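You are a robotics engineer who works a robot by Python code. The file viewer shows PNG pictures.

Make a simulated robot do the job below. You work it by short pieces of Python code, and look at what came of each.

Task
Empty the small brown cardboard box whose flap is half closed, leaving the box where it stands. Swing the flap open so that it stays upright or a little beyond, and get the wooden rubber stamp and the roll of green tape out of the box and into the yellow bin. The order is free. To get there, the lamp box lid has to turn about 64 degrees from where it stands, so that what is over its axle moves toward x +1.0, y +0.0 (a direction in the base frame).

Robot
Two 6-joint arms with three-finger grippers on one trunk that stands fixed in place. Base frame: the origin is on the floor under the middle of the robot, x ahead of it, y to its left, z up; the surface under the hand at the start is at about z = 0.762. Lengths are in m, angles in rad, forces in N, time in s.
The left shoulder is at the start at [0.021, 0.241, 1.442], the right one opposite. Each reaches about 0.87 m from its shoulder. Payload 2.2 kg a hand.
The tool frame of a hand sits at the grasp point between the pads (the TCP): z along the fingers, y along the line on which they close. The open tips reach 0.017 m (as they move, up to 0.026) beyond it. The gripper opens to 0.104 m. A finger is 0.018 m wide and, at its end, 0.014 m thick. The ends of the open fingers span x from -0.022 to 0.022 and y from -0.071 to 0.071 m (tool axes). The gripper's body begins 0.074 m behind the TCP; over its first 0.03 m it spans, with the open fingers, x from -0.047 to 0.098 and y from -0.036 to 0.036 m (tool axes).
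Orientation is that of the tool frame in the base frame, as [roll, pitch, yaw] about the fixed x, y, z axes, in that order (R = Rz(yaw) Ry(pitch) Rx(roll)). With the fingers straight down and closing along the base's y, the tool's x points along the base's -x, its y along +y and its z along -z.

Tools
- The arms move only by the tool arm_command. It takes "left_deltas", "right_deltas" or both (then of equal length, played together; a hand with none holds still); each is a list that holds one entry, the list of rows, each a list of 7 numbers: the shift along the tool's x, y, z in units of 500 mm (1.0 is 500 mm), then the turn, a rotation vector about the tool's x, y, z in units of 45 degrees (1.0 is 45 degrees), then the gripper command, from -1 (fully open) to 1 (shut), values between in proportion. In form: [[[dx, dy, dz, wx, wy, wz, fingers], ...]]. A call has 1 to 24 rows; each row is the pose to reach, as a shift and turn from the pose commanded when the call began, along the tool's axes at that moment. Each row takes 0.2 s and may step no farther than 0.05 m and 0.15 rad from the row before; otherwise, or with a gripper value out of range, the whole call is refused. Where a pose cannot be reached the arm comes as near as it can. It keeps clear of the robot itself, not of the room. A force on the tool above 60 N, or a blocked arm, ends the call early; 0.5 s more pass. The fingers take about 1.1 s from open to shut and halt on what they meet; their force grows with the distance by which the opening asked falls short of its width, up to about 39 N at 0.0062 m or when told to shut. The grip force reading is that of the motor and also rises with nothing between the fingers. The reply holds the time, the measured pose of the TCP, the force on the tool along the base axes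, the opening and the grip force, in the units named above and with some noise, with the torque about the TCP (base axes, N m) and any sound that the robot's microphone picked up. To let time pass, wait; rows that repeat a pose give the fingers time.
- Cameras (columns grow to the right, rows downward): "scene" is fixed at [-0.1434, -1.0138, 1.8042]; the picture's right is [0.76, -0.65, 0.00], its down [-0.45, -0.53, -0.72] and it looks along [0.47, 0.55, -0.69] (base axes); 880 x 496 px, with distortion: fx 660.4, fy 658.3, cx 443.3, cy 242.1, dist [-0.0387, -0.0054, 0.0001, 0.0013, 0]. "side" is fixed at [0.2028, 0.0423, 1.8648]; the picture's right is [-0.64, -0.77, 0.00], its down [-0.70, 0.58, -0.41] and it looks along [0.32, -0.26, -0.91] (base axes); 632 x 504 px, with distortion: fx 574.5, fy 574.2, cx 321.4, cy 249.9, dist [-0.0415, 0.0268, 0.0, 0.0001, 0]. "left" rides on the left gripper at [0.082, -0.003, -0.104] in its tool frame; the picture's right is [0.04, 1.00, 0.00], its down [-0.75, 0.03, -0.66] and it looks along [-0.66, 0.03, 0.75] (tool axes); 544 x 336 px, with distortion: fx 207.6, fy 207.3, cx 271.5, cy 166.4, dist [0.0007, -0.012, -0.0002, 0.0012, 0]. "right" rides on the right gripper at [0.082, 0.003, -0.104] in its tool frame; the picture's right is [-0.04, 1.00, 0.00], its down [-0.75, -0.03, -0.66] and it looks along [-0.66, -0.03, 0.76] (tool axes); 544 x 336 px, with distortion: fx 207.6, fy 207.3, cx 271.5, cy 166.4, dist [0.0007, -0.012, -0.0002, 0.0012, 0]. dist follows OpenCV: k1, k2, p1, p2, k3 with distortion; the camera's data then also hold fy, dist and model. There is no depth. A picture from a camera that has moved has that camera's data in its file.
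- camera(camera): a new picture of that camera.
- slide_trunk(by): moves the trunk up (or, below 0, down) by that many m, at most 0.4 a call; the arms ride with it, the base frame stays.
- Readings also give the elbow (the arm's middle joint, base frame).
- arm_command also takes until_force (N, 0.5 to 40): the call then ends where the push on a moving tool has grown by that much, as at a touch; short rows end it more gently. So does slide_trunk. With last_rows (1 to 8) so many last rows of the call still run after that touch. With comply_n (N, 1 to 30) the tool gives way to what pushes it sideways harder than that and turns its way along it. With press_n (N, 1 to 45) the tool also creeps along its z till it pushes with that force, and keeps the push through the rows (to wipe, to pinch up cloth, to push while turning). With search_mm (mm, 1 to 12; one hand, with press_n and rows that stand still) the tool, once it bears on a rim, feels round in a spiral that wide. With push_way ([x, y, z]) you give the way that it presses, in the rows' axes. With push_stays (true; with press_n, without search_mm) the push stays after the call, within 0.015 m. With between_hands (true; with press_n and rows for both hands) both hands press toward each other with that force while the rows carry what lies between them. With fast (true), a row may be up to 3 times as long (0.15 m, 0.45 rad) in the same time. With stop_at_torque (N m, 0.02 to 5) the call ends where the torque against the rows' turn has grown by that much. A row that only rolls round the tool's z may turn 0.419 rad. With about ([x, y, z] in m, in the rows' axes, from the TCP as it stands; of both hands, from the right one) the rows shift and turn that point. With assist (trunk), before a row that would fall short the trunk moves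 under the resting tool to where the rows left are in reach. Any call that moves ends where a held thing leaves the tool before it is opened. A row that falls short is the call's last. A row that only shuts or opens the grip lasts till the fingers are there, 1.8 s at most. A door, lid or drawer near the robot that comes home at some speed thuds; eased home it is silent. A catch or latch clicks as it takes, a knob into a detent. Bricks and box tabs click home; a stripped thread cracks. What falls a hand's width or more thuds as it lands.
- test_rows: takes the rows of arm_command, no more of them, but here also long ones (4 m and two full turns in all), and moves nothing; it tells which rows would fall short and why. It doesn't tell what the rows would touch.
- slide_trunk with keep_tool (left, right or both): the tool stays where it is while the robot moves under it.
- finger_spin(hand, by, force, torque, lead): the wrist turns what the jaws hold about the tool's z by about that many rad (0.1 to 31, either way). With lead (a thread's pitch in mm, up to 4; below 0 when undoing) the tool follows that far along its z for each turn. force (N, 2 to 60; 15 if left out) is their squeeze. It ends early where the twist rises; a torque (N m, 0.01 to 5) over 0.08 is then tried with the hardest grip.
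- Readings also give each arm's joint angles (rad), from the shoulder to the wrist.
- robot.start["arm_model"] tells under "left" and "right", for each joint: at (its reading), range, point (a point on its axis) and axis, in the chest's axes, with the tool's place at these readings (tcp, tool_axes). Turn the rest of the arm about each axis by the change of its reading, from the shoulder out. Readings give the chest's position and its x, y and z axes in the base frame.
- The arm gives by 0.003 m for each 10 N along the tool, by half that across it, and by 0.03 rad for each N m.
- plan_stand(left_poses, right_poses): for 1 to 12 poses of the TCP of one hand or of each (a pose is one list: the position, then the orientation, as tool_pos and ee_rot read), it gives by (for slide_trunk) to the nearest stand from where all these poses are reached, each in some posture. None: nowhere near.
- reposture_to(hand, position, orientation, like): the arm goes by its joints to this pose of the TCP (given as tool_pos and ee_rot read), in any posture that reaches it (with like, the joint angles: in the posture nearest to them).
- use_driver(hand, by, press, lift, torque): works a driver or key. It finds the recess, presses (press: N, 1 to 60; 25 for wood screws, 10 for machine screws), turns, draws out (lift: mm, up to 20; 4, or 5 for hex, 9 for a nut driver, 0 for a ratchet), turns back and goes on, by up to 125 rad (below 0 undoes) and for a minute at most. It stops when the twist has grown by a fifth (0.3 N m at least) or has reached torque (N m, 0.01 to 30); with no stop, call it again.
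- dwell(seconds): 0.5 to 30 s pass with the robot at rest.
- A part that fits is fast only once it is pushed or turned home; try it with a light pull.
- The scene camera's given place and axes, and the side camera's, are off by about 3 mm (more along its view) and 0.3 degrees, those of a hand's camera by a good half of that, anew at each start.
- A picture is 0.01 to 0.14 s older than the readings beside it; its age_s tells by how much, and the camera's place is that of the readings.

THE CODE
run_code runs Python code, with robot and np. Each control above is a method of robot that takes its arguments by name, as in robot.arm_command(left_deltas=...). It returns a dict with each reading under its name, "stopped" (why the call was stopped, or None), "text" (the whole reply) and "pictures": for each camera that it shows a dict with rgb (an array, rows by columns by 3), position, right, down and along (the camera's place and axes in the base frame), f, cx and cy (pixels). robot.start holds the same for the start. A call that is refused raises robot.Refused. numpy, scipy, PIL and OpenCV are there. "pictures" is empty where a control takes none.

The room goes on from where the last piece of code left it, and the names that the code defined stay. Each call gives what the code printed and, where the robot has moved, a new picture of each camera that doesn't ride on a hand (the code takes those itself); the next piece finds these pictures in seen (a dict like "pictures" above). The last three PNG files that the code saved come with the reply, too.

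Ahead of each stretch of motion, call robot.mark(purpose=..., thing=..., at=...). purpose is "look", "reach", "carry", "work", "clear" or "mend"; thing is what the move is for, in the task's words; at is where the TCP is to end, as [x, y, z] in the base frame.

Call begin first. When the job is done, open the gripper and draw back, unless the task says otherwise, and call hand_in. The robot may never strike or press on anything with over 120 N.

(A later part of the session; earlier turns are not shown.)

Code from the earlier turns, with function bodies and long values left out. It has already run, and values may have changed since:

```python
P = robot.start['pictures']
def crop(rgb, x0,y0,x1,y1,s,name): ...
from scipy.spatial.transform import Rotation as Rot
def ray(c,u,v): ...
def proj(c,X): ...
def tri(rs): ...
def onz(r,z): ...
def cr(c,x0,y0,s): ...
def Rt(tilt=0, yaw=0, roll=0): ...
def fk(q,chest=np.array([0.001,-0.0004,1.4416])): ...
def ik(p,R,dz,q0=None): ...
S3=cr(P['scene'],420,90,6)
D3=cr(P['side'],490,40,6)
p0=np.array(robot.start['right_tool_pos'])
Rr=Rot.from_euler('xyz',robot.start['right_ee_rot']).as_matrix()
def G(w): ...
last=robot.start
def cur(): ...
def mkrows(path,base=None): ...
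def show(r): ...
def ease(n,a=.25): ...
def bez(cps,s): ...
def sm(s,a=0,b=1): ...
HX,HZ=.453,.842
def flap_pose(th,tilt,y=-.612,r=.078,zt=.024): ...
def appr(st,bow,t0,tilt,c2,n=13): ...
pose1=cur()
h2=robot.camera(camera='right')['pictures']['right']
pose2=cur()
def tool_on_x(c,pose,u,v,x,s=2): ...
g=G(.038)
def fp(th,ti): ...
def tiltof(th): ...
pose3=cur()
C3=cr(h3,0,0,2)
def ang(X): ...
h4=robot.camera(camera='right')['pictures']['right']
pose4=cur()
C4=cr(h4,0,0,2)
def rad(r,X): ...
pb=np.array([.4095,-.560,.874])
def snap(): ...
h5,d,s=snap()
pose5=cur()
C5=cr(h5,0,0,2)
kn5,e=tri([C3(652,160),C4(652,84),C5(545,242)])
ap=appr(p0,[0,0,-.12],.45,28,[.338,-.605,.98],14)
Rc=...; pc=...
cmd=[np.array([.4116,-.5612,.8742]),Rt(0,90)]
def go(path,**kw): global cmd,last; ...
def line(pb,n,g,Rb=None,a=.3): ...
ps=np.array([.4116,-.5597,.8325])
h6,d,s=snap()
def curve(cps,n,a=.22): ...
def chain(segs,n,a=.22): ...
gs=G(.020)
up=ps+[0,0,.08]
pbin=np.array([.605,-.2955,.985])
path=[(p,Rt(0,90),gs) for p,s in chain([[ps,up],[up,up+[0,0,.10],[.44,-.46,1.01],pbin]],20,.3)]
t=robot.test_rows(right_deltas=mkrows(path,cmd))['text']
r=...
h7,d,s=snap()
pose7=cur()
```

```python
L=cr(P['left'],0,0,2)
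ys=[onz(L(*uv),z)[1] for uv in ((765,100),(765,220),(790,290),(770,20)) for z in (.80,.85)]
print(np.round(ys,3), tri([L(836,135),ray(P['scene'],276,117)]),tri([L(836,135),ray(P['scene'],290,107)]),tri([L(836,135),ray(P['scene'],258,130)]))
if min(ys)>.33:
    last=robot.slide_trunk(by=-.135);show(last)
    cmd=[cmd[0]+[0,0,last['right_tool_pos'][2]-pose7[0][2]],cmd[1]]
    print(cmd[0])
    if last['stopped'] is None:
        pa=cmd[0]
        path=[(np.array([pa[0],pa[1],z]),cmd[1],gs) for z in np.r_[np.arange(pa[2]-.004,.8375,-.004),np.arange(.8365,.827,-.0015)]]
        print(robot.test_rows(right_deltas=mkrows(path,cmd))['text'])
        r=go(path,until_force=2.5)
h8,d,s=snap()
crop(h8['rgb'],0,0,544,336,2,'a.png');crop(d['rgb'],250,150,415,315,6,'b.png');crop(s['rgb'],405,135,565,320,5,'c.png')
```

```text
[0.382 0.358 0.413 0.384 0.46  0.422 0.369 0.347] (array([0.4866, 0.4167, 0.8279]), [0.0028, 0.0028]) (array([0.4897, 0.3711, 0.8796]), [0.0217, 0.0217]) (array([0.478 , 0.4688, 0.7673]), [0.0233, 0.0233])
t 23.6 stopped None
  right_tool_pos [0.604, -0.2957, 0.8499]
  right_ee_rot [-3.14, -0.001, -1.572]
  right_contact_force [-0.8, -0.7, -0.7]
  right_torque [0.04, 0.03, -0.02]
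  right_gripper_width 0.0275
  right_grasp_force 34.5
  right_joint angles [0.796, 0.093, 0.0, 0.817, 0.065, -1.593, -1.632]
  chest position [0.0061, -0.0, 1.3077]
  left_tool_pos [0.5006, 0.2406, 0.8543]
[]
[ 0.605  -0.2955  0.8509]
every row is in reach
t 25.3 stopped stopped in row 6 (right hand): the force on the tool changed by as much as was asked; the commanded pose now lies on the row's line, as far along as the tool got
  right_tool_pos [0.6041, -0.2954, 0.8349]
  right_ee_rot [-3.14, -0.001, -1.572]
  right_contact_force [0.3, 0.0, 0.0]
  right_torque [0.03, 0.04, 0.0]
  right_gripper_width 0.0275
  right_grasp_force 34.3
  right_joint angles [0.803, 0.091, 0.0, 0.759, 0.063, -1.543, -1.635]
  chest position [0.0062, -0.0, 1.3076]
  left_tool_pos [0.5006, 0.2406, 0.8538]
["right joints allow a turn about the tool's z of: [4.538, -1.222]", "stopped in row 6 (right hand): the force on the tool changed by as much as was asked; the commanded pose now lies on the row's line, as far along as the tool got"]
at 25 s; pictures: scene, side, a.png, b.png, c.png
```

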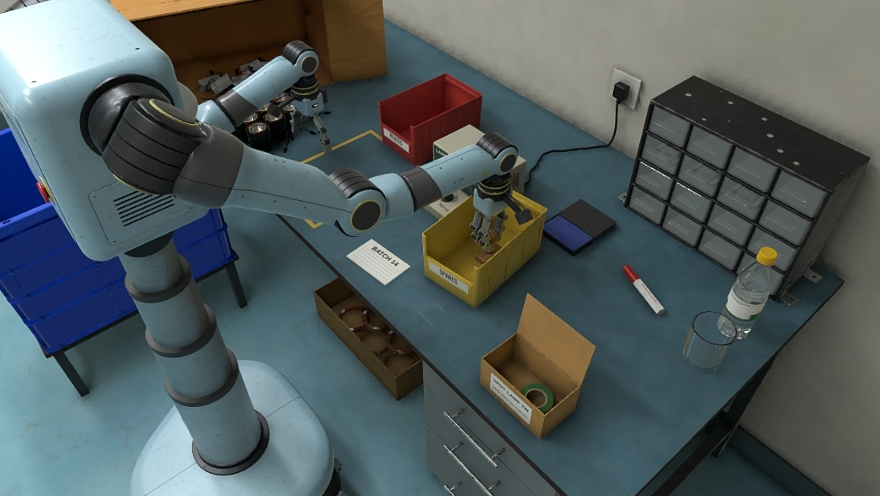

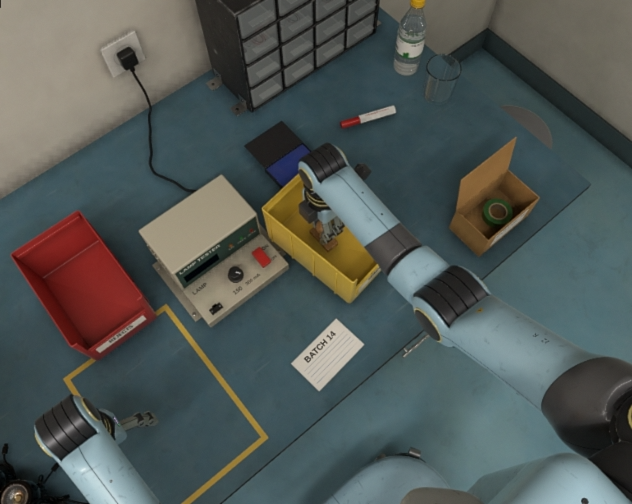

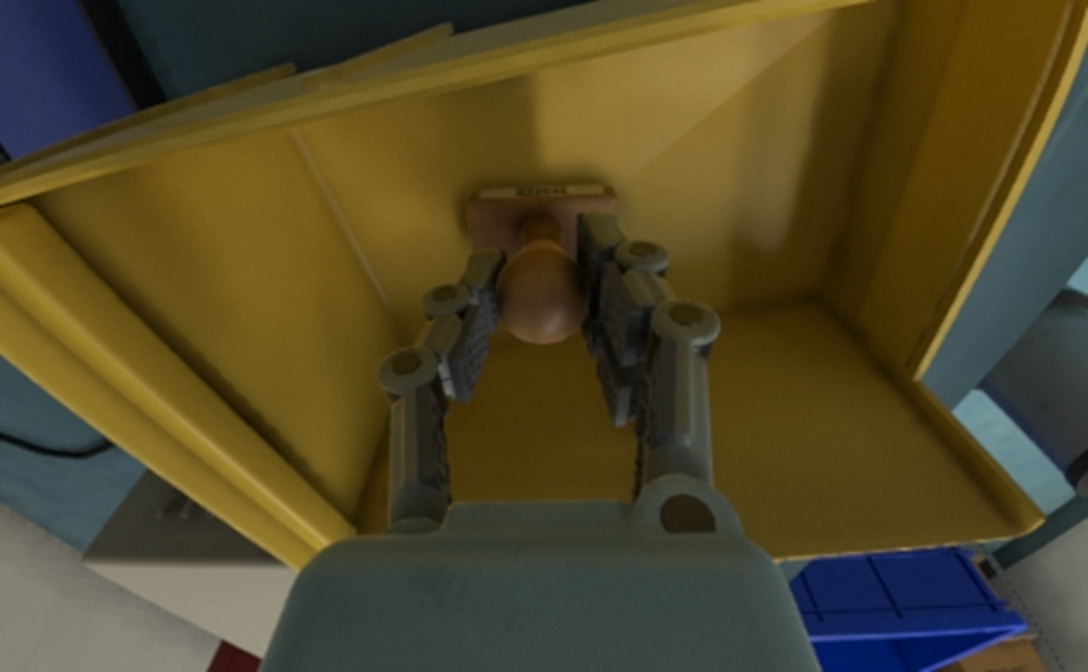

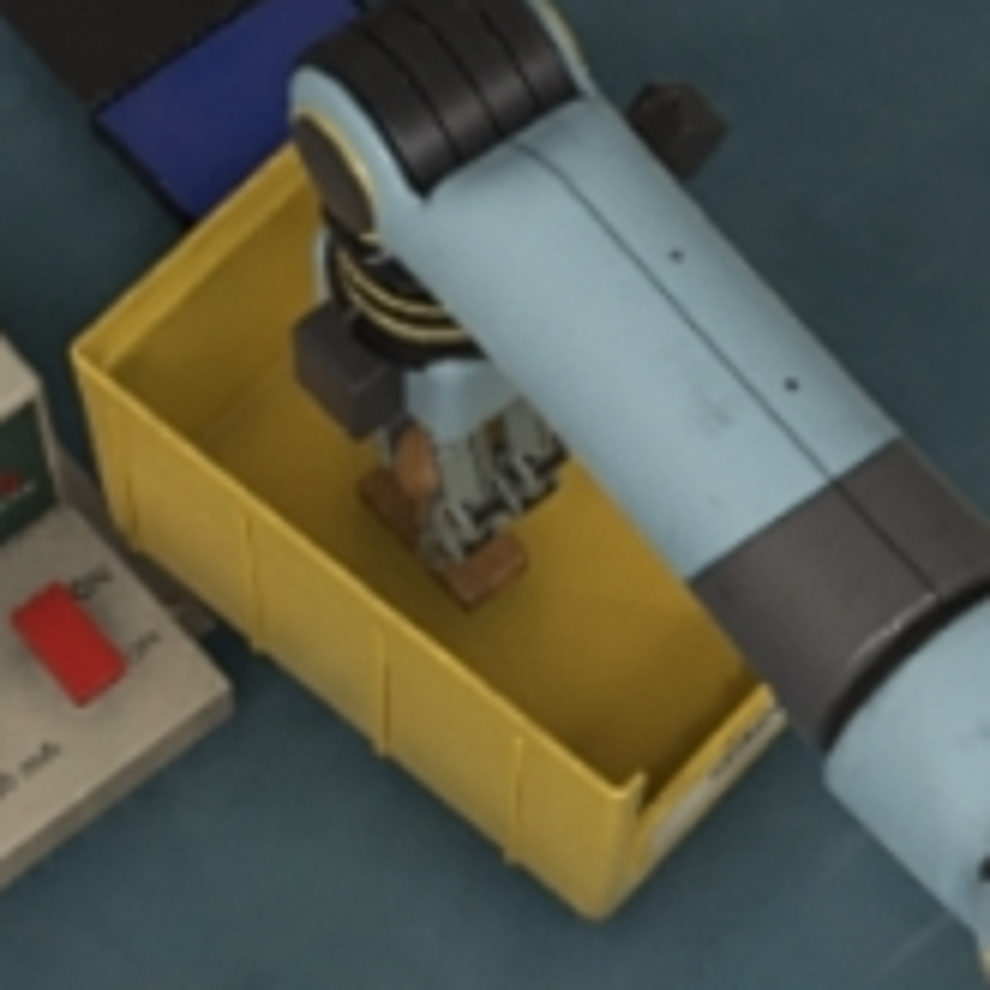

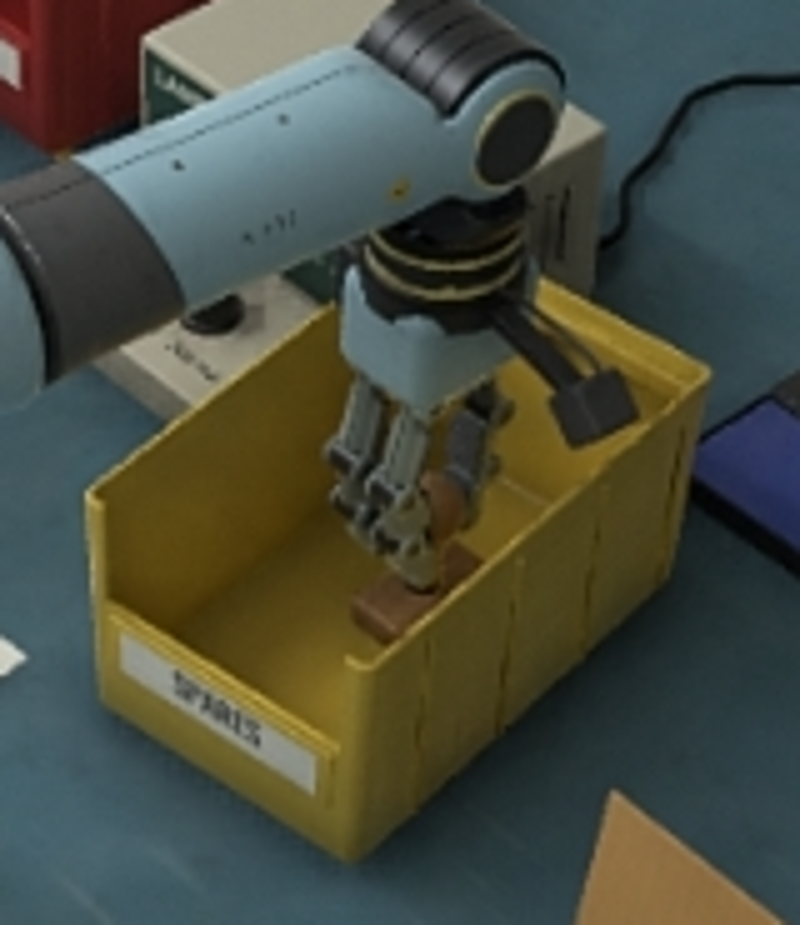

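```python
def T(r,pose): o,d=r;p,R=pose;return R.T@(o-p),R.T@d
S4=cr(P['scene'],420,310,6);D4=cr(P['side'],440,155,5);ps0=(p0,Rr)
print('top -y',tri([T(D3(468,60),ps0),T(S3(602,178),ps0),T(S4(520,205),pose2)]))
print('top +y',tri([T(D3(377,122),ps0),T(S4(443,133),pose2)]))
print('bot -y',tri([T(S3(590,305),ps0),T(S4(560,243),pose2)]))
hand=np.array([[x,y,z] for x,y,z in [(-.022,.033,.025),(.022,.033,.025),(-.0245,.041,-.008),(.0245,.041,-.008),(-.0245,.042,-.036),(.0245,.042,-.036),(-.009,-.033,.025),(.009,-.033,.025),(-.0115,-.042,-.036),(.0115,-.042,-.036)]]+[[x,y,z] for x in(-.032,.032) for y in(-.036,.036) for z in(-.074,-.11)]+[[-.052,y,z] for y in(-.02,.02) for z in(-.095,-.135)]+[[x,y,-.085] for x in(.07,.1) for y in(-.016,.016)])
def clear(p,R):
    W=p+hand@R.T
    m=(W[:,2]<.95)&(W[:,1]<-.51)
    fl=np.min(.454+(np.clip(W[m,2],HZ,.94)-HZ)*np.tan(np.radians(10))-W[m,0]) if m.any() else 9
    return round(float(fl),4),round(float(W[:,2].min()),3)
TT=6
pt=np.array([.4115-.017*np.sin(np.radians(TT)),-.600,.7935])
pa=cmd[0];u1=pa+[0,0,.06];hov=pt+[0,0,.075]
ch=chain([[pa,u1],[u1,u1+[0,0,.07],[.55,-.35,.975],[.49,-.42,.975]],[[.49,-.42,.975],[.43,-.49,.975],hov+[0,0,.11],hov]],22,.2)
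path=[(p,Rt(TT*sm(s,.6,.95),90*(1-np.clip((s-.14)/.72,0,1))),G(.042) if s<.3 else G(.030)) for p,s in ch]
for p,R,g_ in path: print(p,clear(p,R))
print(clear(pt,Rt(TT)))
print(robot.test_rows(right_deltas=[mkrows(path+[(pt+[0,0,.035],Rt(TT),0),(pt,Rt(TT),0)],cmd)[0]])['text'])
```

```text
top -y (array([-0.0439, -0.0138, -0.1182]), [0.0006, 0.0008, 0.0004])
top +y (array([-0.0447,  0.0141, -0.1178]), [0.0001, 0.0001])
bot -y (array([-0.044 , -0.0145, -0.0856]), [0.0003, 0.0003])
[ 0.6041 -0.2954  0.84  ] (9.0, 0.815)
[ 0.6041 -0.2954  0.8543] (9.0, 0.829)
[ 0.6041 -0.2954  0.8762] (9.0, 0.851)
[ 0.6039 -0.2956  0.9027] (9.0, 0.878)
[ 0.5983 -0.3013  0.9294] (9.0, 0.904)
[ 0.5851 -0.3151  0.9498] (9.0, 0.925)
[ 0.5678 -0.3333  0.9621] (9.0, 0.937)
[ 0.5493 -0.3533  0.969 ] (9.0, 0.944)
[ 0.5305 -0.3739  0.9727] (9.0, 0.948)
[ 0.5119 -0.3948  0.9744] (9.0, 0.949)
[ 0.4934 -0.416   0.975 ] (9.0, 0.95)
[ 0.476 -0.438  0.975] (9.0, 0.95)
[ 0.4608 -0.4617  0.9746] (9.0, 0.95)
[ 0.4477 -0.4865  0.9731] (0.0012, 0.948)
[ 0.4365 -0.512   0.9695] (0.0153, 0.944)
[ 0.4269 -0.5375  0.9626] (0.0274, 0.936)
[ 0.4193 -0.5616  0.9505] (0.0289, 0.924)
[ 0.4139 -0.5816  0.9317] (0.0277, 0.905)
[ 0.411  -0.5939  0.9085] (0.0263, 0.881)
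[ 0.41   -0.5988  0.8875] (0.0236, 0.86)
[ 0.4097 -0.5999  0.8734] (0.0213, 0.846)
[ 0.4097 -0.6     0.8685] (0.0205, 0.841)
(0.0116, 0.766)
right hand would fall short: row 8, 9, 10, 11, 12, 13, 14 (row 8: joint 5 at its end (1 is at the shoulder); short by 0.018 m and 0.07 rad; another posture of the arm reaches the last pose; with assist the robot looks for a place from which the rows are in reach)
at 25 s; pictures: scene, side
```

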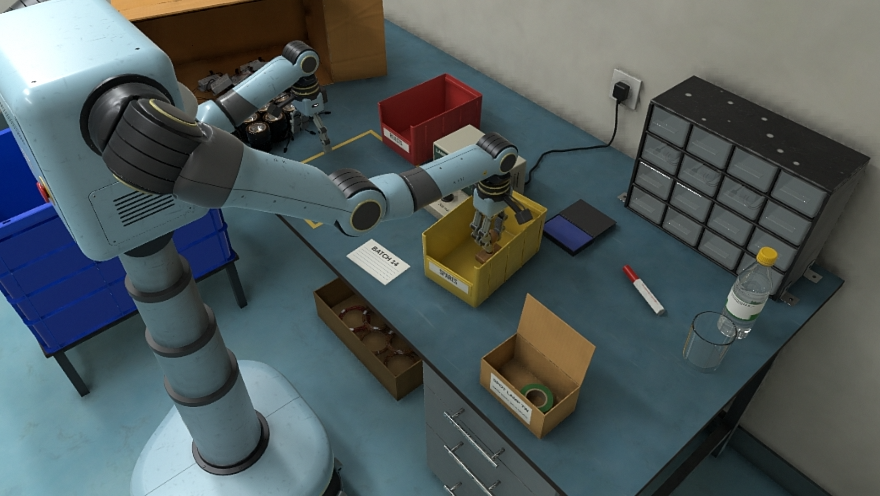

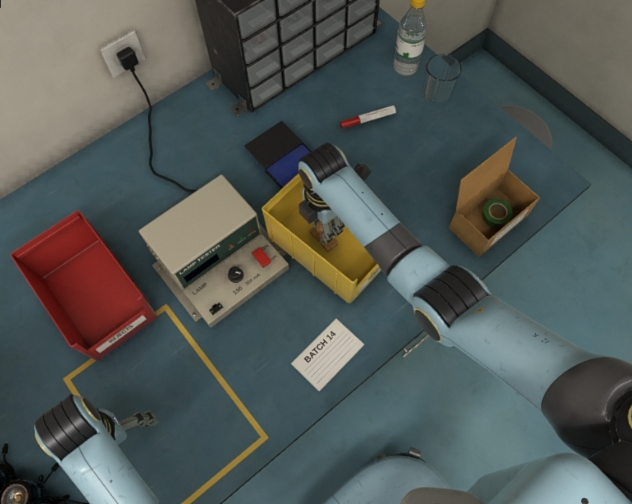

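```python
hand[hand[:,0]==-.052,0]=-.047
TT=4
pt=np.array([.4115-.017*np.sin(np.radians(TT)),-.600,.7945])
pa=cmd[0];u1=pa+[0,0,.05];hov=pt+[0,0,.05]
mid=np.array([.47,-.395,.945])
ch=chain([[pa,u1],[u1,u1+[0,0,.06],mid+[.055,.05,0],mid],[mid,mid-[.066,.06,0],hov+[-.01,0,.15],hov]],22,.2)
path=[(p,Rt(9*sm(s,.1,.35)-(9-TT)*sm(s,.55,.85),90*(1-np.clip((s-.13)/.68,0,1))),G(.042) if s<.3 else G(.030)) for p,s in ch]
q=np.array(last['right_joint angles'])
for p,R,g_ in path:
    q,e,el=ik(p,R,-.134,q);print(p,clear(p,R),q.round(2),round(e,4))
print(clear(pt,Rt(TT)))
print(robot.test_rows(right_deltas=[mkrows(path+[(pt+[0,0,.025],Rt(TT),0),(pt,Rt(TT),0)],cmd)[0]])['text'])
```

```text
[ 0.6041 -0.2954  0.84  ] (9.0, 0.815) [ 0.81  0.09  0.    0.72  0.06 -1.53 -1.64] 0.0
[ 0.6041 -0.2954  0.8546] (9.0, 0.83) [ 0.8   0.09  0.    0.78  0.06 -1.58 -1.64] 0.0
[ 0.6041 -0.2954  0.8767] (9.0, 0.852) [ 0.8   0.09  0.    0.86  0.07 -1.66 -1.63] 0.0
[ 0.6012 -0.2973  0.9031] (9.0, 0.878) [ 0.79  0.1   0.    0.96  0.07 -1.75 -1.63] 0.0
[ 0.5857 -0.3073  0.9242] (9.0, 0.898) [ 0.71  0.13  0.    1.15  0.11 -1.83 -1.51] 0.0
[ 0.5642 -0.3219  0.9354] (9.0, 0.907) [ 0.62  0.18  0.    1.34  0.16 -1.88 -1.37] 0.0
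[ 0.5414 -0.338   0.941 ] (9.0, 0.911) [ 0.54  0.24  0.    1.49  0.24 -1.9  -1.23] 0.0
[ 0.5187 -0.3549  0.9437] (9.0, 0.913) [ 0.46  0.32  0.    1.6   0.32 -1.91 -1.07] 0.0
[ 0.4963 -0.3725  0.9448] (9.0, 0.914) [ 0.4   0.4   0.    1.68  0.41 -1.91 -0.92] 0.0
[ 0.4746 -0.3909  0.945 ] (9.0, 0.914) [ 0.33  0.49  0.    1.74  0.51 -1.9  -0.75] 0.0
[ 0.455  -0.4114  0.9459] (9.0, 0.915) [ 0.27  0.59  0.    1.79  0.62 -1.86 -0.59] 0.0
[ 0.4397 -0.4352  0.9485] (9.0, 0.918) [ 0.21  0.7   0.    1.81  0.73 -1.8  -0.44] 0.0
[ 0.4279 -0.4609  0.9512] (9.0, 0.921) [ 0.17  0.81  0.    1.8   0.83 -1.74 -0.3 ] 0.0
[ 0.419  -0.4879  0.9528] (0.0279, 0.924) [ 0.14  0.9   0.    1.76  0.91 -1.69 -0.2 ] 0.0
[ 0.4125 -0.5155  0.9516] (0.0381, 0.924) [ 0.12  0.97  0.    1.7   0.97 -1.66 -0.12] 0.0
[ 0.4082 -0.5429  0.9455] (0.0454, 0.918) [ 0.12  1.    0.    1.62  1.   -1.63 -0.06] 0.0
[ 0.4063 -0.5677  0.9319] (0.0357, 0.905) [ 0.13  0.99  0.    1.52  0.99 -1.6  -0.04] 0.0
[ 0.4064 -0.5858  0.9102] (0.0318, 0.884) [ 0.15  0.96  0.    1.43  0.96 -1.57 -0.12] 0.0
[ 0.4077 -0.5955  0.8853] (0.0261, 0.859) [ 0.17  0.92  0.    1.34  0.91 -1.53 -0.18] 0.0
[ 0.409  -0.5991  0.8637] (0.0213, 0.837) [ 0.19  0.88  0.    1.27  0.87 -1.49 -0.23] 0.0
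[ 0.41   -0.5999  0.8494] (0.0203, 0.823) [ 0.2   0.85  0.    1.23  0.85 -1.47 -0.25] 0.0
[ 0.4103 -0.6     0.8445] (0.02, 0.818) [ 0.2   0.84  0.    1.22  0.84 -1.46 -0.26] 0.0
(0.0123, 0.768)
every row is in reach
at 25 s; pictures: scene, side
```

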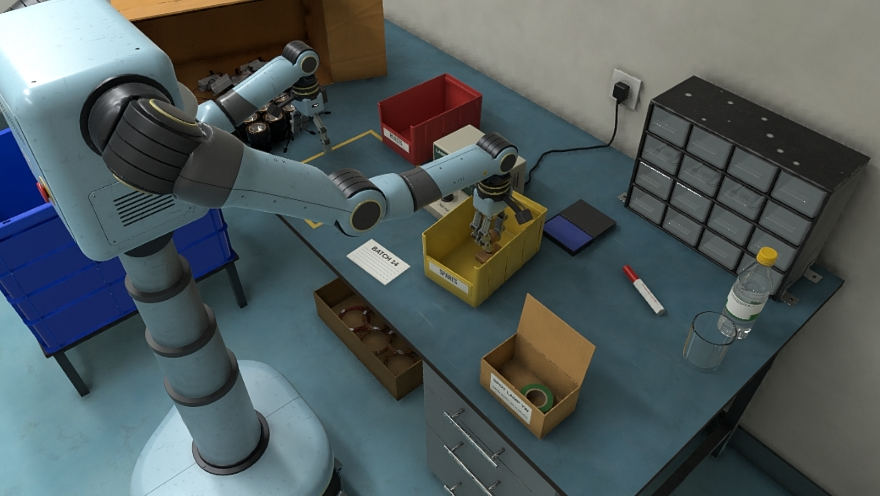

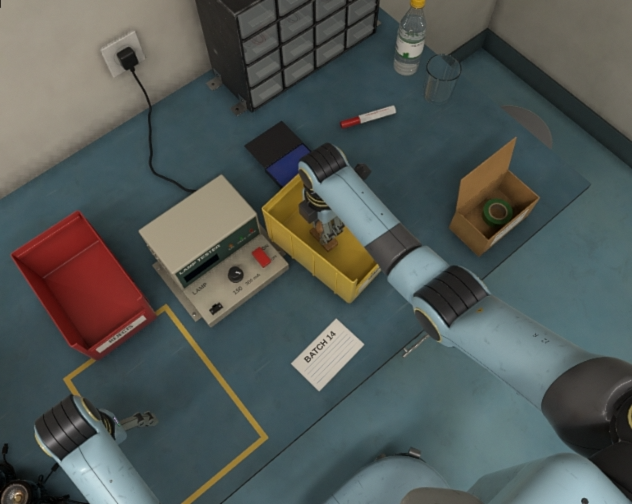

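```python
robot.mark(purpose='clear',thing='wooden rubber stamp',at=[float(x) for x in cmd[0]])
r=go([(cmd[0],cmd[1],G(.042))])
if r['right_gripper_width']>.038:
    robot.mark(purpose='reach',thing='roll of green tape',at=[float(x) for x in pt])
    r=go(path)
h9,d,s=snap();pose9=cur()
crop(h9['rgb'],0,0,544,336,2,'a.png');crop(d['rgb'],250,150,415,315,6,'b.png');crop(s['rgb'],460,315,600,450,7,'c.png')
```

```text
t 26.1 stopped None
  right_tool_pos [0.6046, -0.2956, 0.8345]
  right_ee_rot [-3.14, -0.001, -1.572]
  right_contact_force [1.0, -0.7, 0.7]
  right_torque [-0.03, 0.0, -0.01]
  right_gripper_width 0.0417
  right_grasp_force 0.0
  right_joint angles [0.806, 0.091, 0.0, 0.752, 0.063, -1.539, -1.635]
  chest position [0.0062, -0.0, 1.3076]
  left_tool_pos [0.5006, 0.2406, 0.8538]
["right joints allow a turn about the tool's z of: [4.538, -1.222]"]
t 31.1 stopped None
  right_tool_pos [0.4104, -0.5998, 0.8469]
  right_ee_rot [-3.137, 0.068, 3.14]
  right_contact_force [-0.7, -0.1, 0.0]
  right_torque [0.05, 0.01, -0.02]
  right_gripper_width 0.0296
  right_grasp_force 0.0
  right_joint angles [0.192, 0.857, 0.0, 1.25, 0.852, -1.463, -0.237]
  chest position [0.0061, -0.0002, 1.3076]
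  left_tool_pos [0.5006, 0.2404, 0.8538]
["right joints allow a turn about the tool's z of: [3.142, -2.618]"]
at 31 s; pictures: scene, side, a.png, b.png, c.png
```

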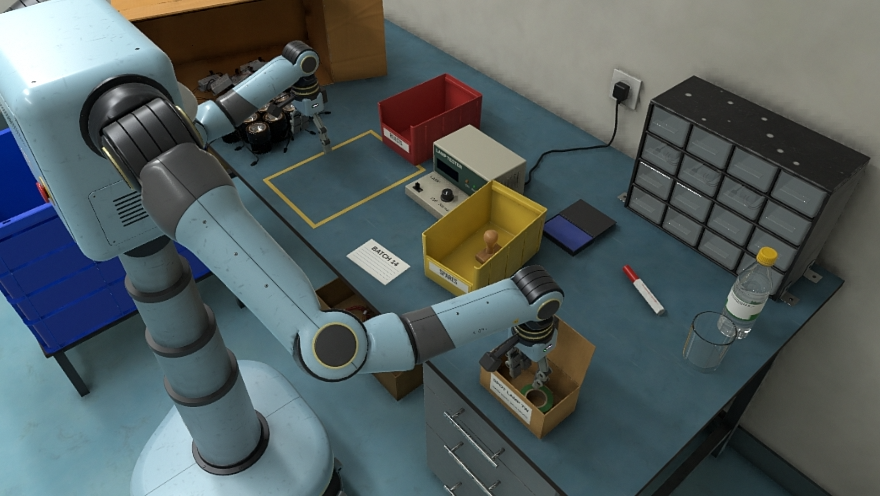

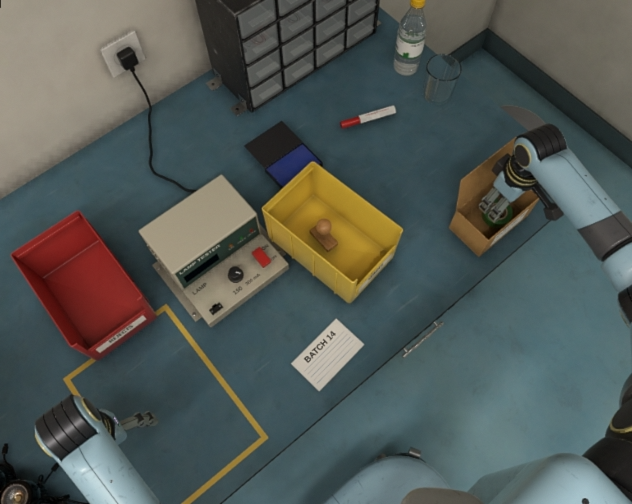

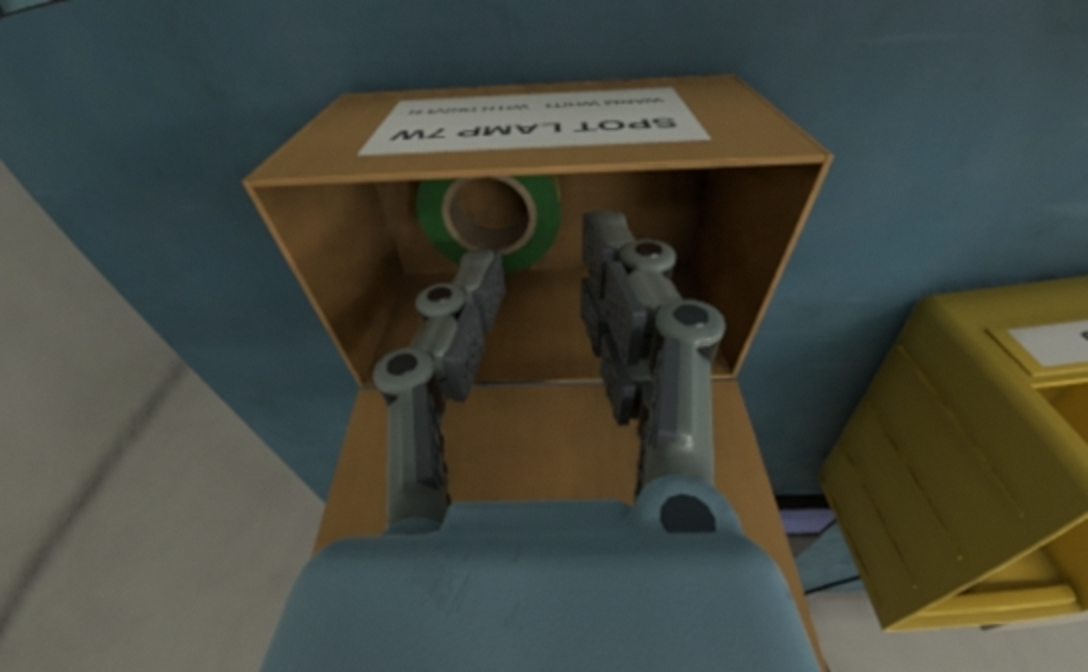

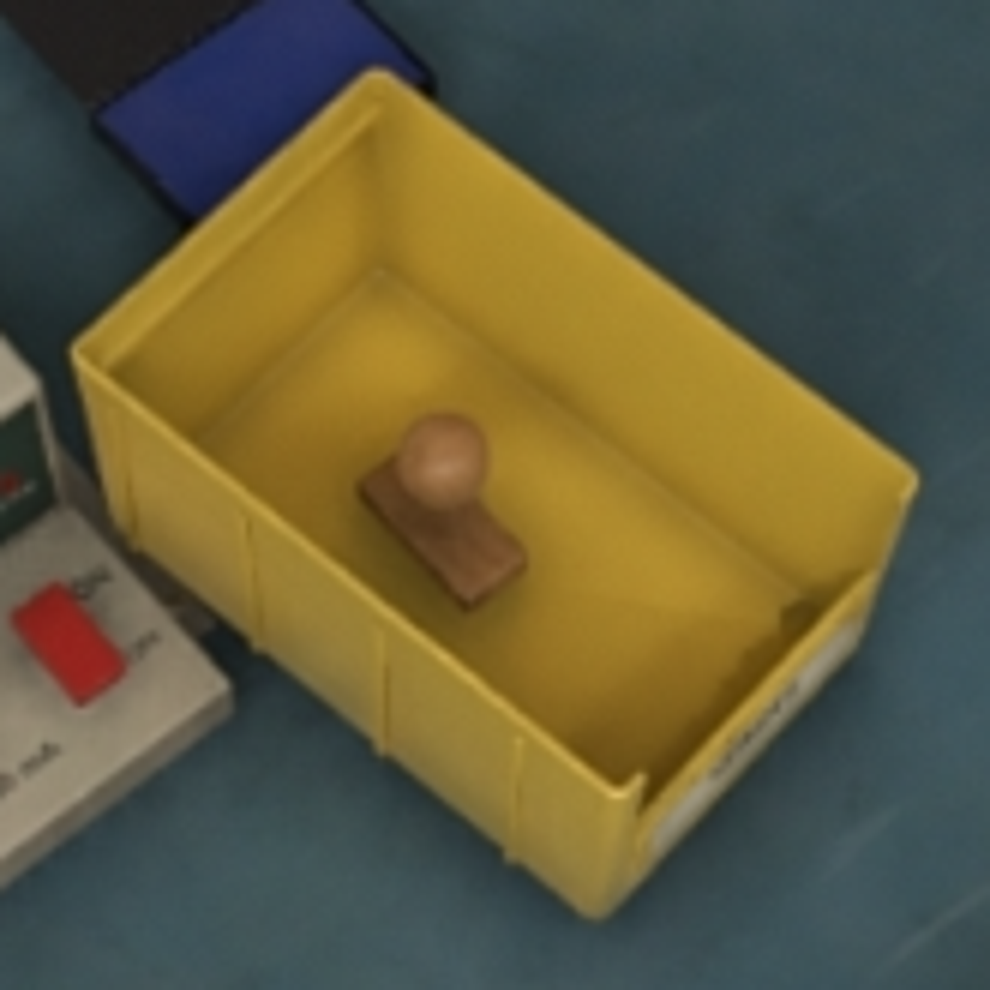

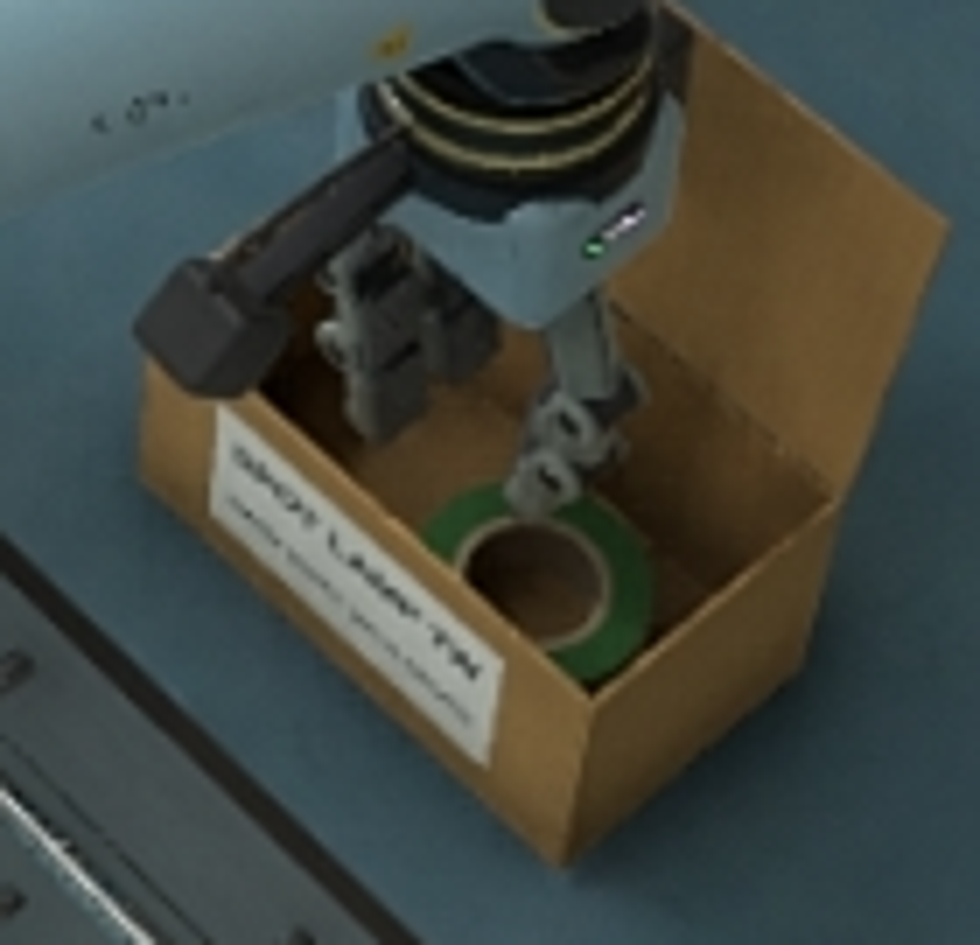

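```python
C9=cr(h9,0,0,2)
c=onz(C9(490,213),.782);print(c,onz(C9(561,208),.782),onz(C9(417,212),.782),tri([C9(490,213),C5(540,47),C4(519,65)]))
if abs(c[1]+.6225)<.003 and abs(c[0]-.4115)<.004:
    ptc=pt+[0,0,-.001]
    r=go(line(ptc+[0,0,.02],4,G(.030)))
    r=go(line(ptc,4,G(.030)),until_force=4)
    if r['stopped'] is None:
        gt=G(.009)
        r=go([(ptc,cmd[1],1.0)])
h10,d,s=snap();pose10=cur()
crop(h10['rgb'],0,0,544,336,2,'a.png');crop(d['rgb'],435,150,565,270,7,'b.png');crop(s['rgb'],460,315,600,450,7,'c.png')
```

```text
[ 0.4101 -0.6216  0.782 ] [ 0.4091 -0.5911  0.782 ] [ 0.4083 -0.6529  0.782 ] (array([ 0.4114, -0.6222,  0.7797]), [0.0002, 0.0006, 0.0007])
t 32.5 stopped None
  right_tool_pos [0.4096, -0.5986, 0.8146]
  right_ee_rot [-3.138, 0.068, 3.14]
  right_contact_force [-0.2, -0.1, -0.4]
  right_torque [0.0, -0.03, 0.0]
  right_gripper_width 0.0296
  right_grasp_force 0.0
  right_joint angles [0.213, 0.801, 0.0, 1.159, 0.803, -1.407, -0.291]
  chest position [0.0059, -0.0003, 1.3076]
  left_tool_pos [0.5004, 0.2404, 0.8539]
["right joints allow a turn about the tool's z of: [3.316, -2.618]"]
t 33.9 stopped None
  right_tool_pos [0.4099, -0.5994, 0.7937]
  right_ee_rot [-3.138, 0.068, 3.14]
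  right_contact_force [0.0, -0.3, 0.0]
  right_torque [-0.01, 0.02, 0.04]
  right_gripper_width 0.0296
  right_grasp_force 0.1
  right_joint angles [0.232, 0.766, 0.0, 1.094, 0.773, -1.368, -0.326]
  chest position [0.006, -0.0002, 1.3076]
  left_tool_pos [0.5005, 0.2405, 0.8538]
["right joints allow a turn about the tool's z of: [3.316, -2.618]"]
t 34.6 stopped None
  right_tool_pos [0.4093, -0.6001, 0.7931]
  right_ee_rot [-3.138, 0.068, 3.14]
  right_contact_force [-0.2, -0.6, -0.2]
  right_torque [-0.04, 0.02, 0.02]
  right_gripper_width 0.0151
  right_grasp_force 39.2
  right_joint angles [0.232, 0.766, 0.0, 1.089, 0.773, -1.367, -0.33]
  chest position [0.006, -0.0002, 1.3076]
  left_tool_pos [0.5005, 0.2404, 0.8538]
["right joints allow a turn about the tool's z of: [3.316, -2.618]"]
at 35 s; pictures: scene, side, a.png, b.png, c.png
```

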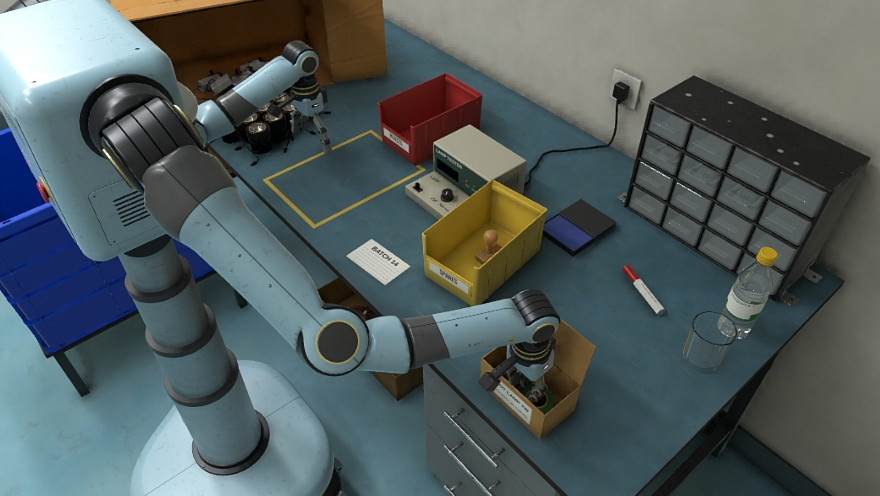

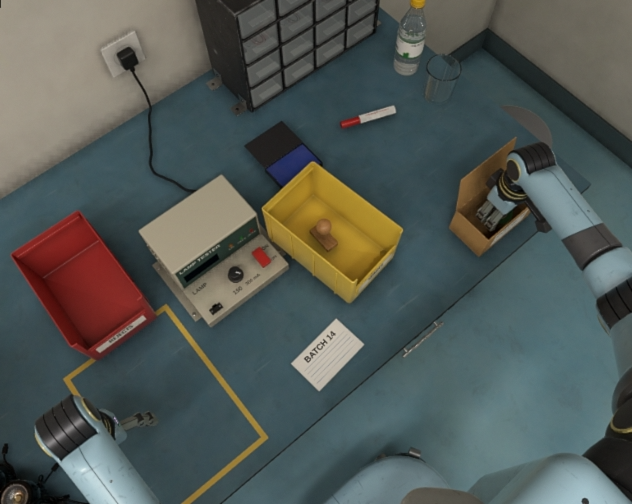

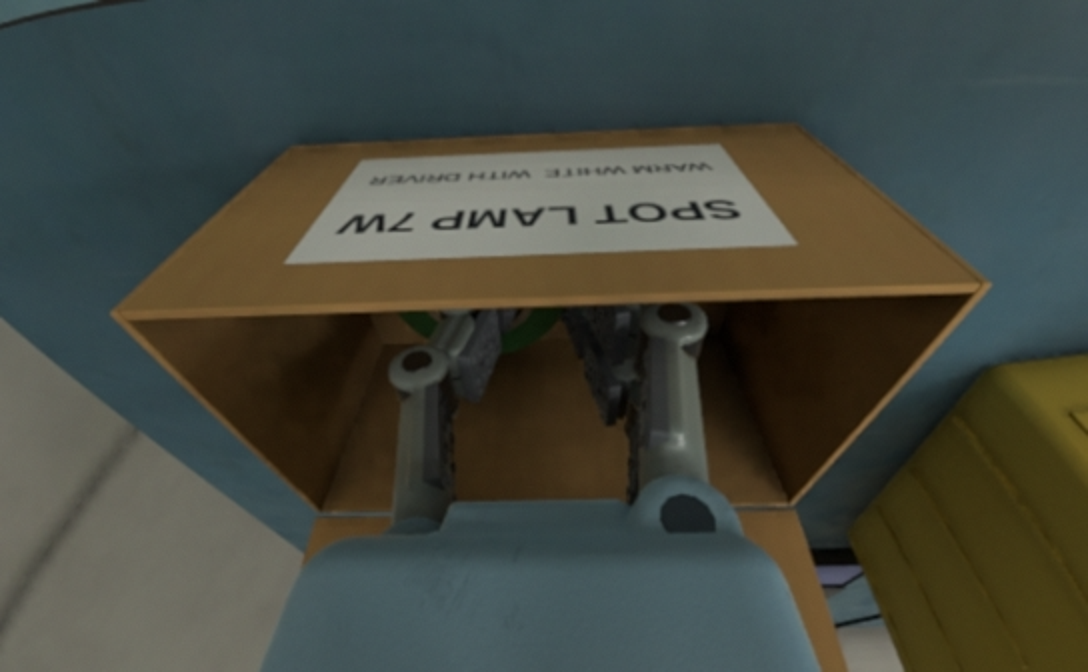

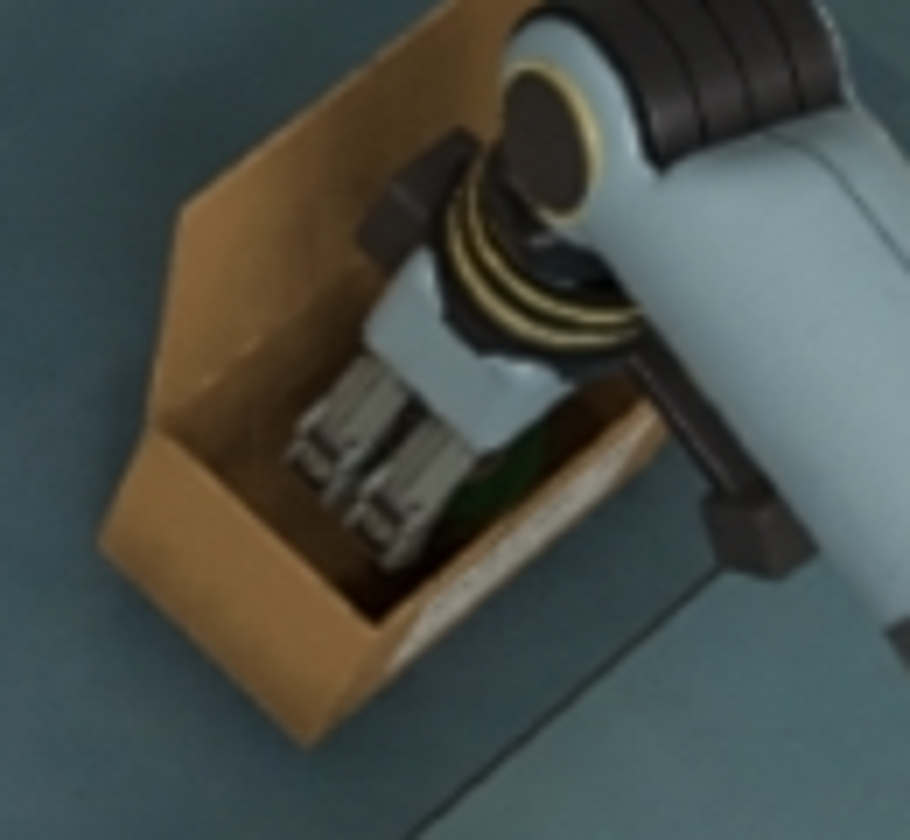

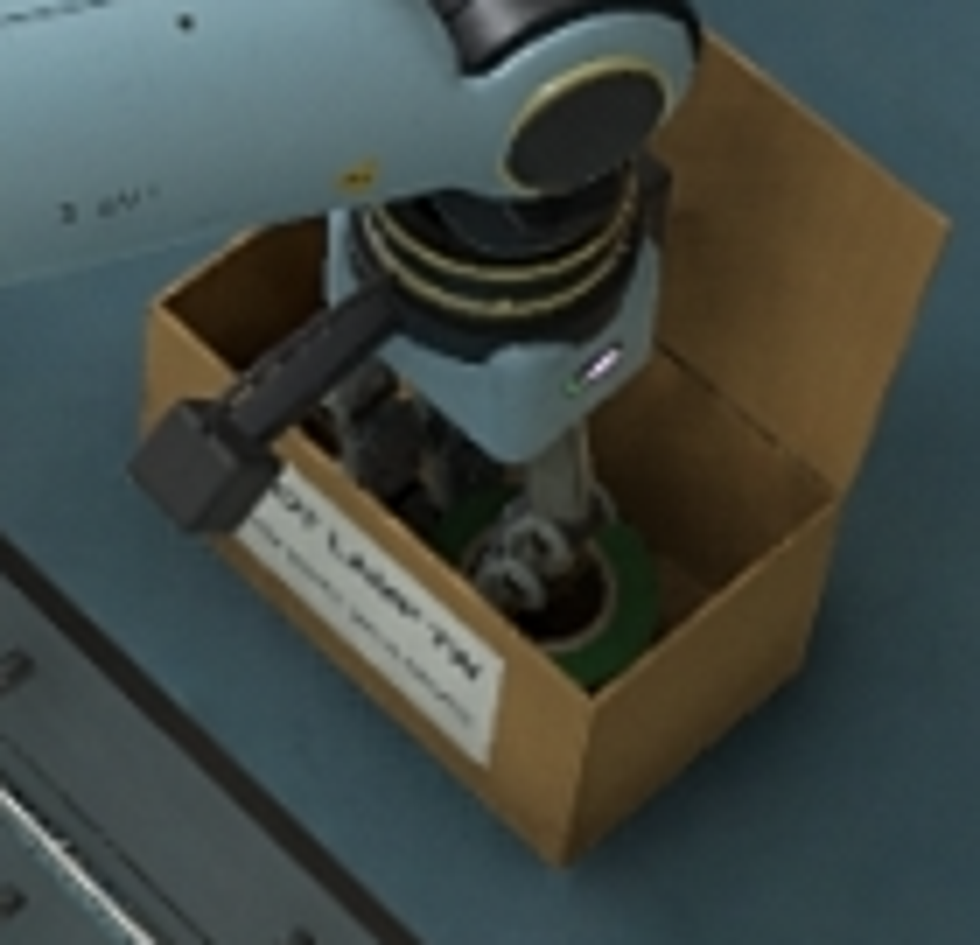

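```python
pa=cmd[0];u1=pa+[0,0,.085];pe=np.array([.526,-.300,.812]);top=pe+[0,0,.085]
mid=np.array([.445,-.43,.955])
ch=chain([[pa,u1],[u1,u1+[0,0,.095],mid+[-.05,-.085,0],mid],[mid,mid+[.045,.0765,0],top+[0,0,.085],top],[top,pe]],24,.22)
path=[(p,Rt(TT+7*sm(s,.3,.6)-7*sm(s,.72,.92)),1.0) for p,s in ch]
ring=np.array([[.4115+.032*np.cos(a),-.623+.032*np.sin(a),z] for a in np.linspace(0,6.28,24) for z in (.764,.783)])
ringT=(ring-cmd[0])@cmd[1]
def seg(a,b): return np.linspace(a,b,80)
bc=[[.4579,-.2431,.888],[.4776,-.388,.888],[.7059,-.3546,.888],[.6853,-.21,.888]]
obs=np.vstack([seg(bc[1],bc[2]),seg(bc[3],bc[0]),seg([.46,-.243,.825],[.48,-.388,.825]),seg([.46,-.255,.825],[.46,-.255,.888]),seg([.477,-.376,.825],[.477,-.376,.888]),
 seg([.368,-.524,.84],[.368,-.676,.84]),seg([.368,-.524,.84],[.454,-.524,.84]),seg([.454,-.524,.84],[.454,-.676,.84]),seg([.454,-.523,.84],[.47,-.523,.937]),seg([.47,-.523,.937],[.47,-.676,.937]),[[.588,-.296,.826],[.604,-.296,.842],[.575,-.31,.783],[.575,-.28,.783]]])
q=np.array(last['right_joint angles'])
for p,R,_ in path:
    W=p+np.vstack([ringT,hand])@R.T
    q,e,el=ik(p,R,-.134,q);print(p,round(np.min(np.linalg.norm(W[:,None]-obs[None],axis=2)),3),q[5].round(2),round(e,4))
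print(robot.test_rows(right_deltas=mkrows(path,cmd))['text'])
```

```text
[ 0.4103 -0.6     0.7979] 0.017 -1.37 0.0
[ 0.4103 -0.6     0.8105] 0.016 -1.4 0.0
[ 0.4103 -0.6     0.8303] 0.018 -1.44 0.0
[ 0.4103 -0.6     0.8554] 0.012 -1.48 0.0
[ 0.4103 -0.5999  0.8837] 0.018 -1.53 0.0
[ 0.4096 -0.5952  0.9123] 0.039 -1.57 0.0
[ 0.4084 -0.5797  0.9366] 0.03 -1.61 0.0
[ 0.4084 -0.5543  0.9504] 0.029 -1.65 0.0
[ 0.4113 -0.5258  0.9555] 0.027 -1.69 0.0
[ 0.4172 -0.4973  0.9564] 0.017 -1.72 0.0
[ 0.426  -0.4695  0.9559] 0.018 -1.76 0.0
[ 0.4379 -0.4429  0.9551] 0.031 -1.79 0.0
[ 0.4523 -0.4176  0.9552] 0.046 -1.83 0.0
[ 0.4673 -0.3926  0.9567] 0.04 -1.88 0.0
[ 0.4825 -0.3678  0.9586] 0.041 -1.93 0.0
[ 0.498  -0.3432  0.9587] 0.038 -1.95 0.0
[ 0.5132 -0.3195  0.9518] 0.035 -1.94 0.0
[ 0.5233 -0.3041  0.9301] 0.025 -1.91 0.0
[ 0.526  -0.3001  0.9015] 0.025 -1.86 0.0
[ 0.526  -0.3     0.8732] 0.024 -1.8 0.0
[ 0.526  -0.3     0.8482] 0.021 -1.74 0.0
[ 0.526  -0.3     0.8286] 0.024 -1.68 0.0
[ 0.526  -0.3     0.8162] 0.018 -1.64 0.0
[ 0.526 -0.3    0.812] 0.018 -1.63 0.0
every row is in reach
at 35 s; pictures: scene, side
```

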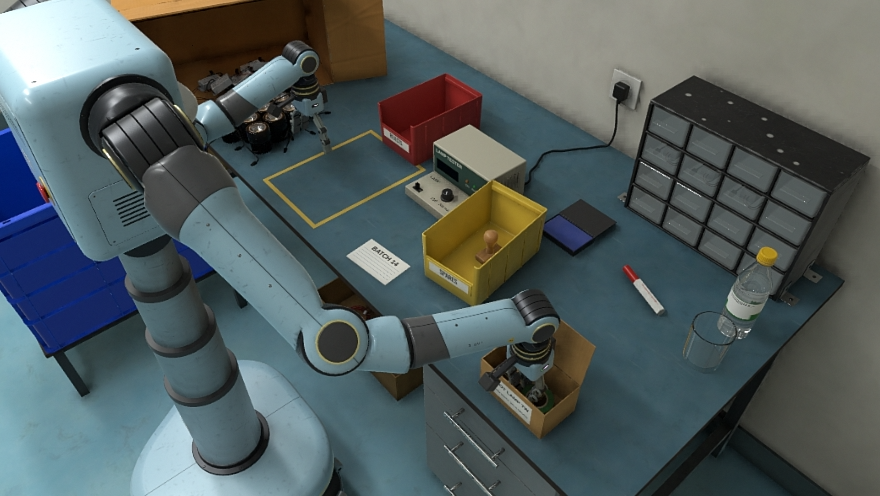

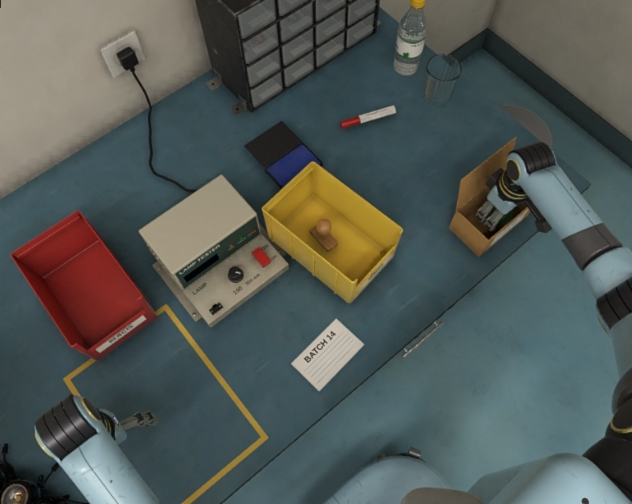

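```python
mid=np.array([.437,-.428,.955])
ch=chain([[pa,u1],[u1,u1+[0,0,.095],mid+[-.05,-.085,0],mid],[mid,mid+[.045,.0765,0],top+[0,0,.085],top],[top,pe]],24,.22)
path=[(p,Rt(TT+7*sm(s,.3,.6)-7*sm(s,.72,.92)),1.0) for p,s in ch]
t=robot.test_rows(right_deltas=mkrows(path,cmd))['text'];print(t)
if t.startswith('every'):
    robot.mark(purpose='carry',thing='roll of green tape',at=[.526,-.300,.795])
    r=go(path)
    if r['stopped'] is None and r['right_gripper_width']>.012:
        path=[(np.array([pe[0],pe[1],z]),cmd[1],1.0) for z in (.808,.804,.800,.798,.7965,.795,.7935,.792,.7905,.789)]
        r=go(path,until_force=2.5)
h11,d,s=snap()
crop(h11['rgb'],0,0,544,336,2,'a.png');crop(d['rgb'],250,150,415,315,6,'b.png');crop(s['rgb'],405,135,565,320,5,'c.png')
```

```text
every row is in reach
t 40.0 stopped None
  right_tool_pos [0.526, -0.301, 0.8109]
  right_ee_rot [-3.137, 0.074, -3.14]
  right_contact_force [0.4, -0.6, 0.3]
  right_torque [0.04, -0.03, 0.03]
  right_gripper_width 0.0151
  right_grasp_force 38.6
  right_joint angles [0.442, 0.129, 0.0, 1.288, 0.119, -1.635, -0.038]
  chest position [0.0061, -0.0001, 1.3076]
  left_tool_pos [0.5006, 0.2405, 0.8538]
["right joints allow a turn about the tool's z of: [2.967, -2.967]"]
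t 41.9 stopped stopped in row 7 (right hand): the force on the tool changed by as much as was asked; the commanded pose now lies on the row's line, as far along as the tool got
  right_tool_pos [0.5271, -0.2998, 0.7977]
  right_ee_rot [-3.137, 0.074, -3.14]
  right_contact_force [-0.1, 0.0, 1.9]
  right_torque [0.0, 0.03, 0.01]
  right_gripper_width 0.0151
  right_grasp_force 39.4
  right_joint angles [0.442, 0.124, 0.0, 1.243, 0.113, -1.592, -0.042]
  chest position [0.0059, -0.0, 1.3076]
  left_tool_pos [0.5004, 0.2406, 0.8538]
["right joints allow a turn about the tool's z of: [2.967, -2.967]", "stopped in row 7 (right hand): the force on the tool changed by as much as was asked; the commanded pose now lies on the row's line, as far along as the tool got"]
at 42 s; pictures: scene, side, a.png, b.png, c.png
```

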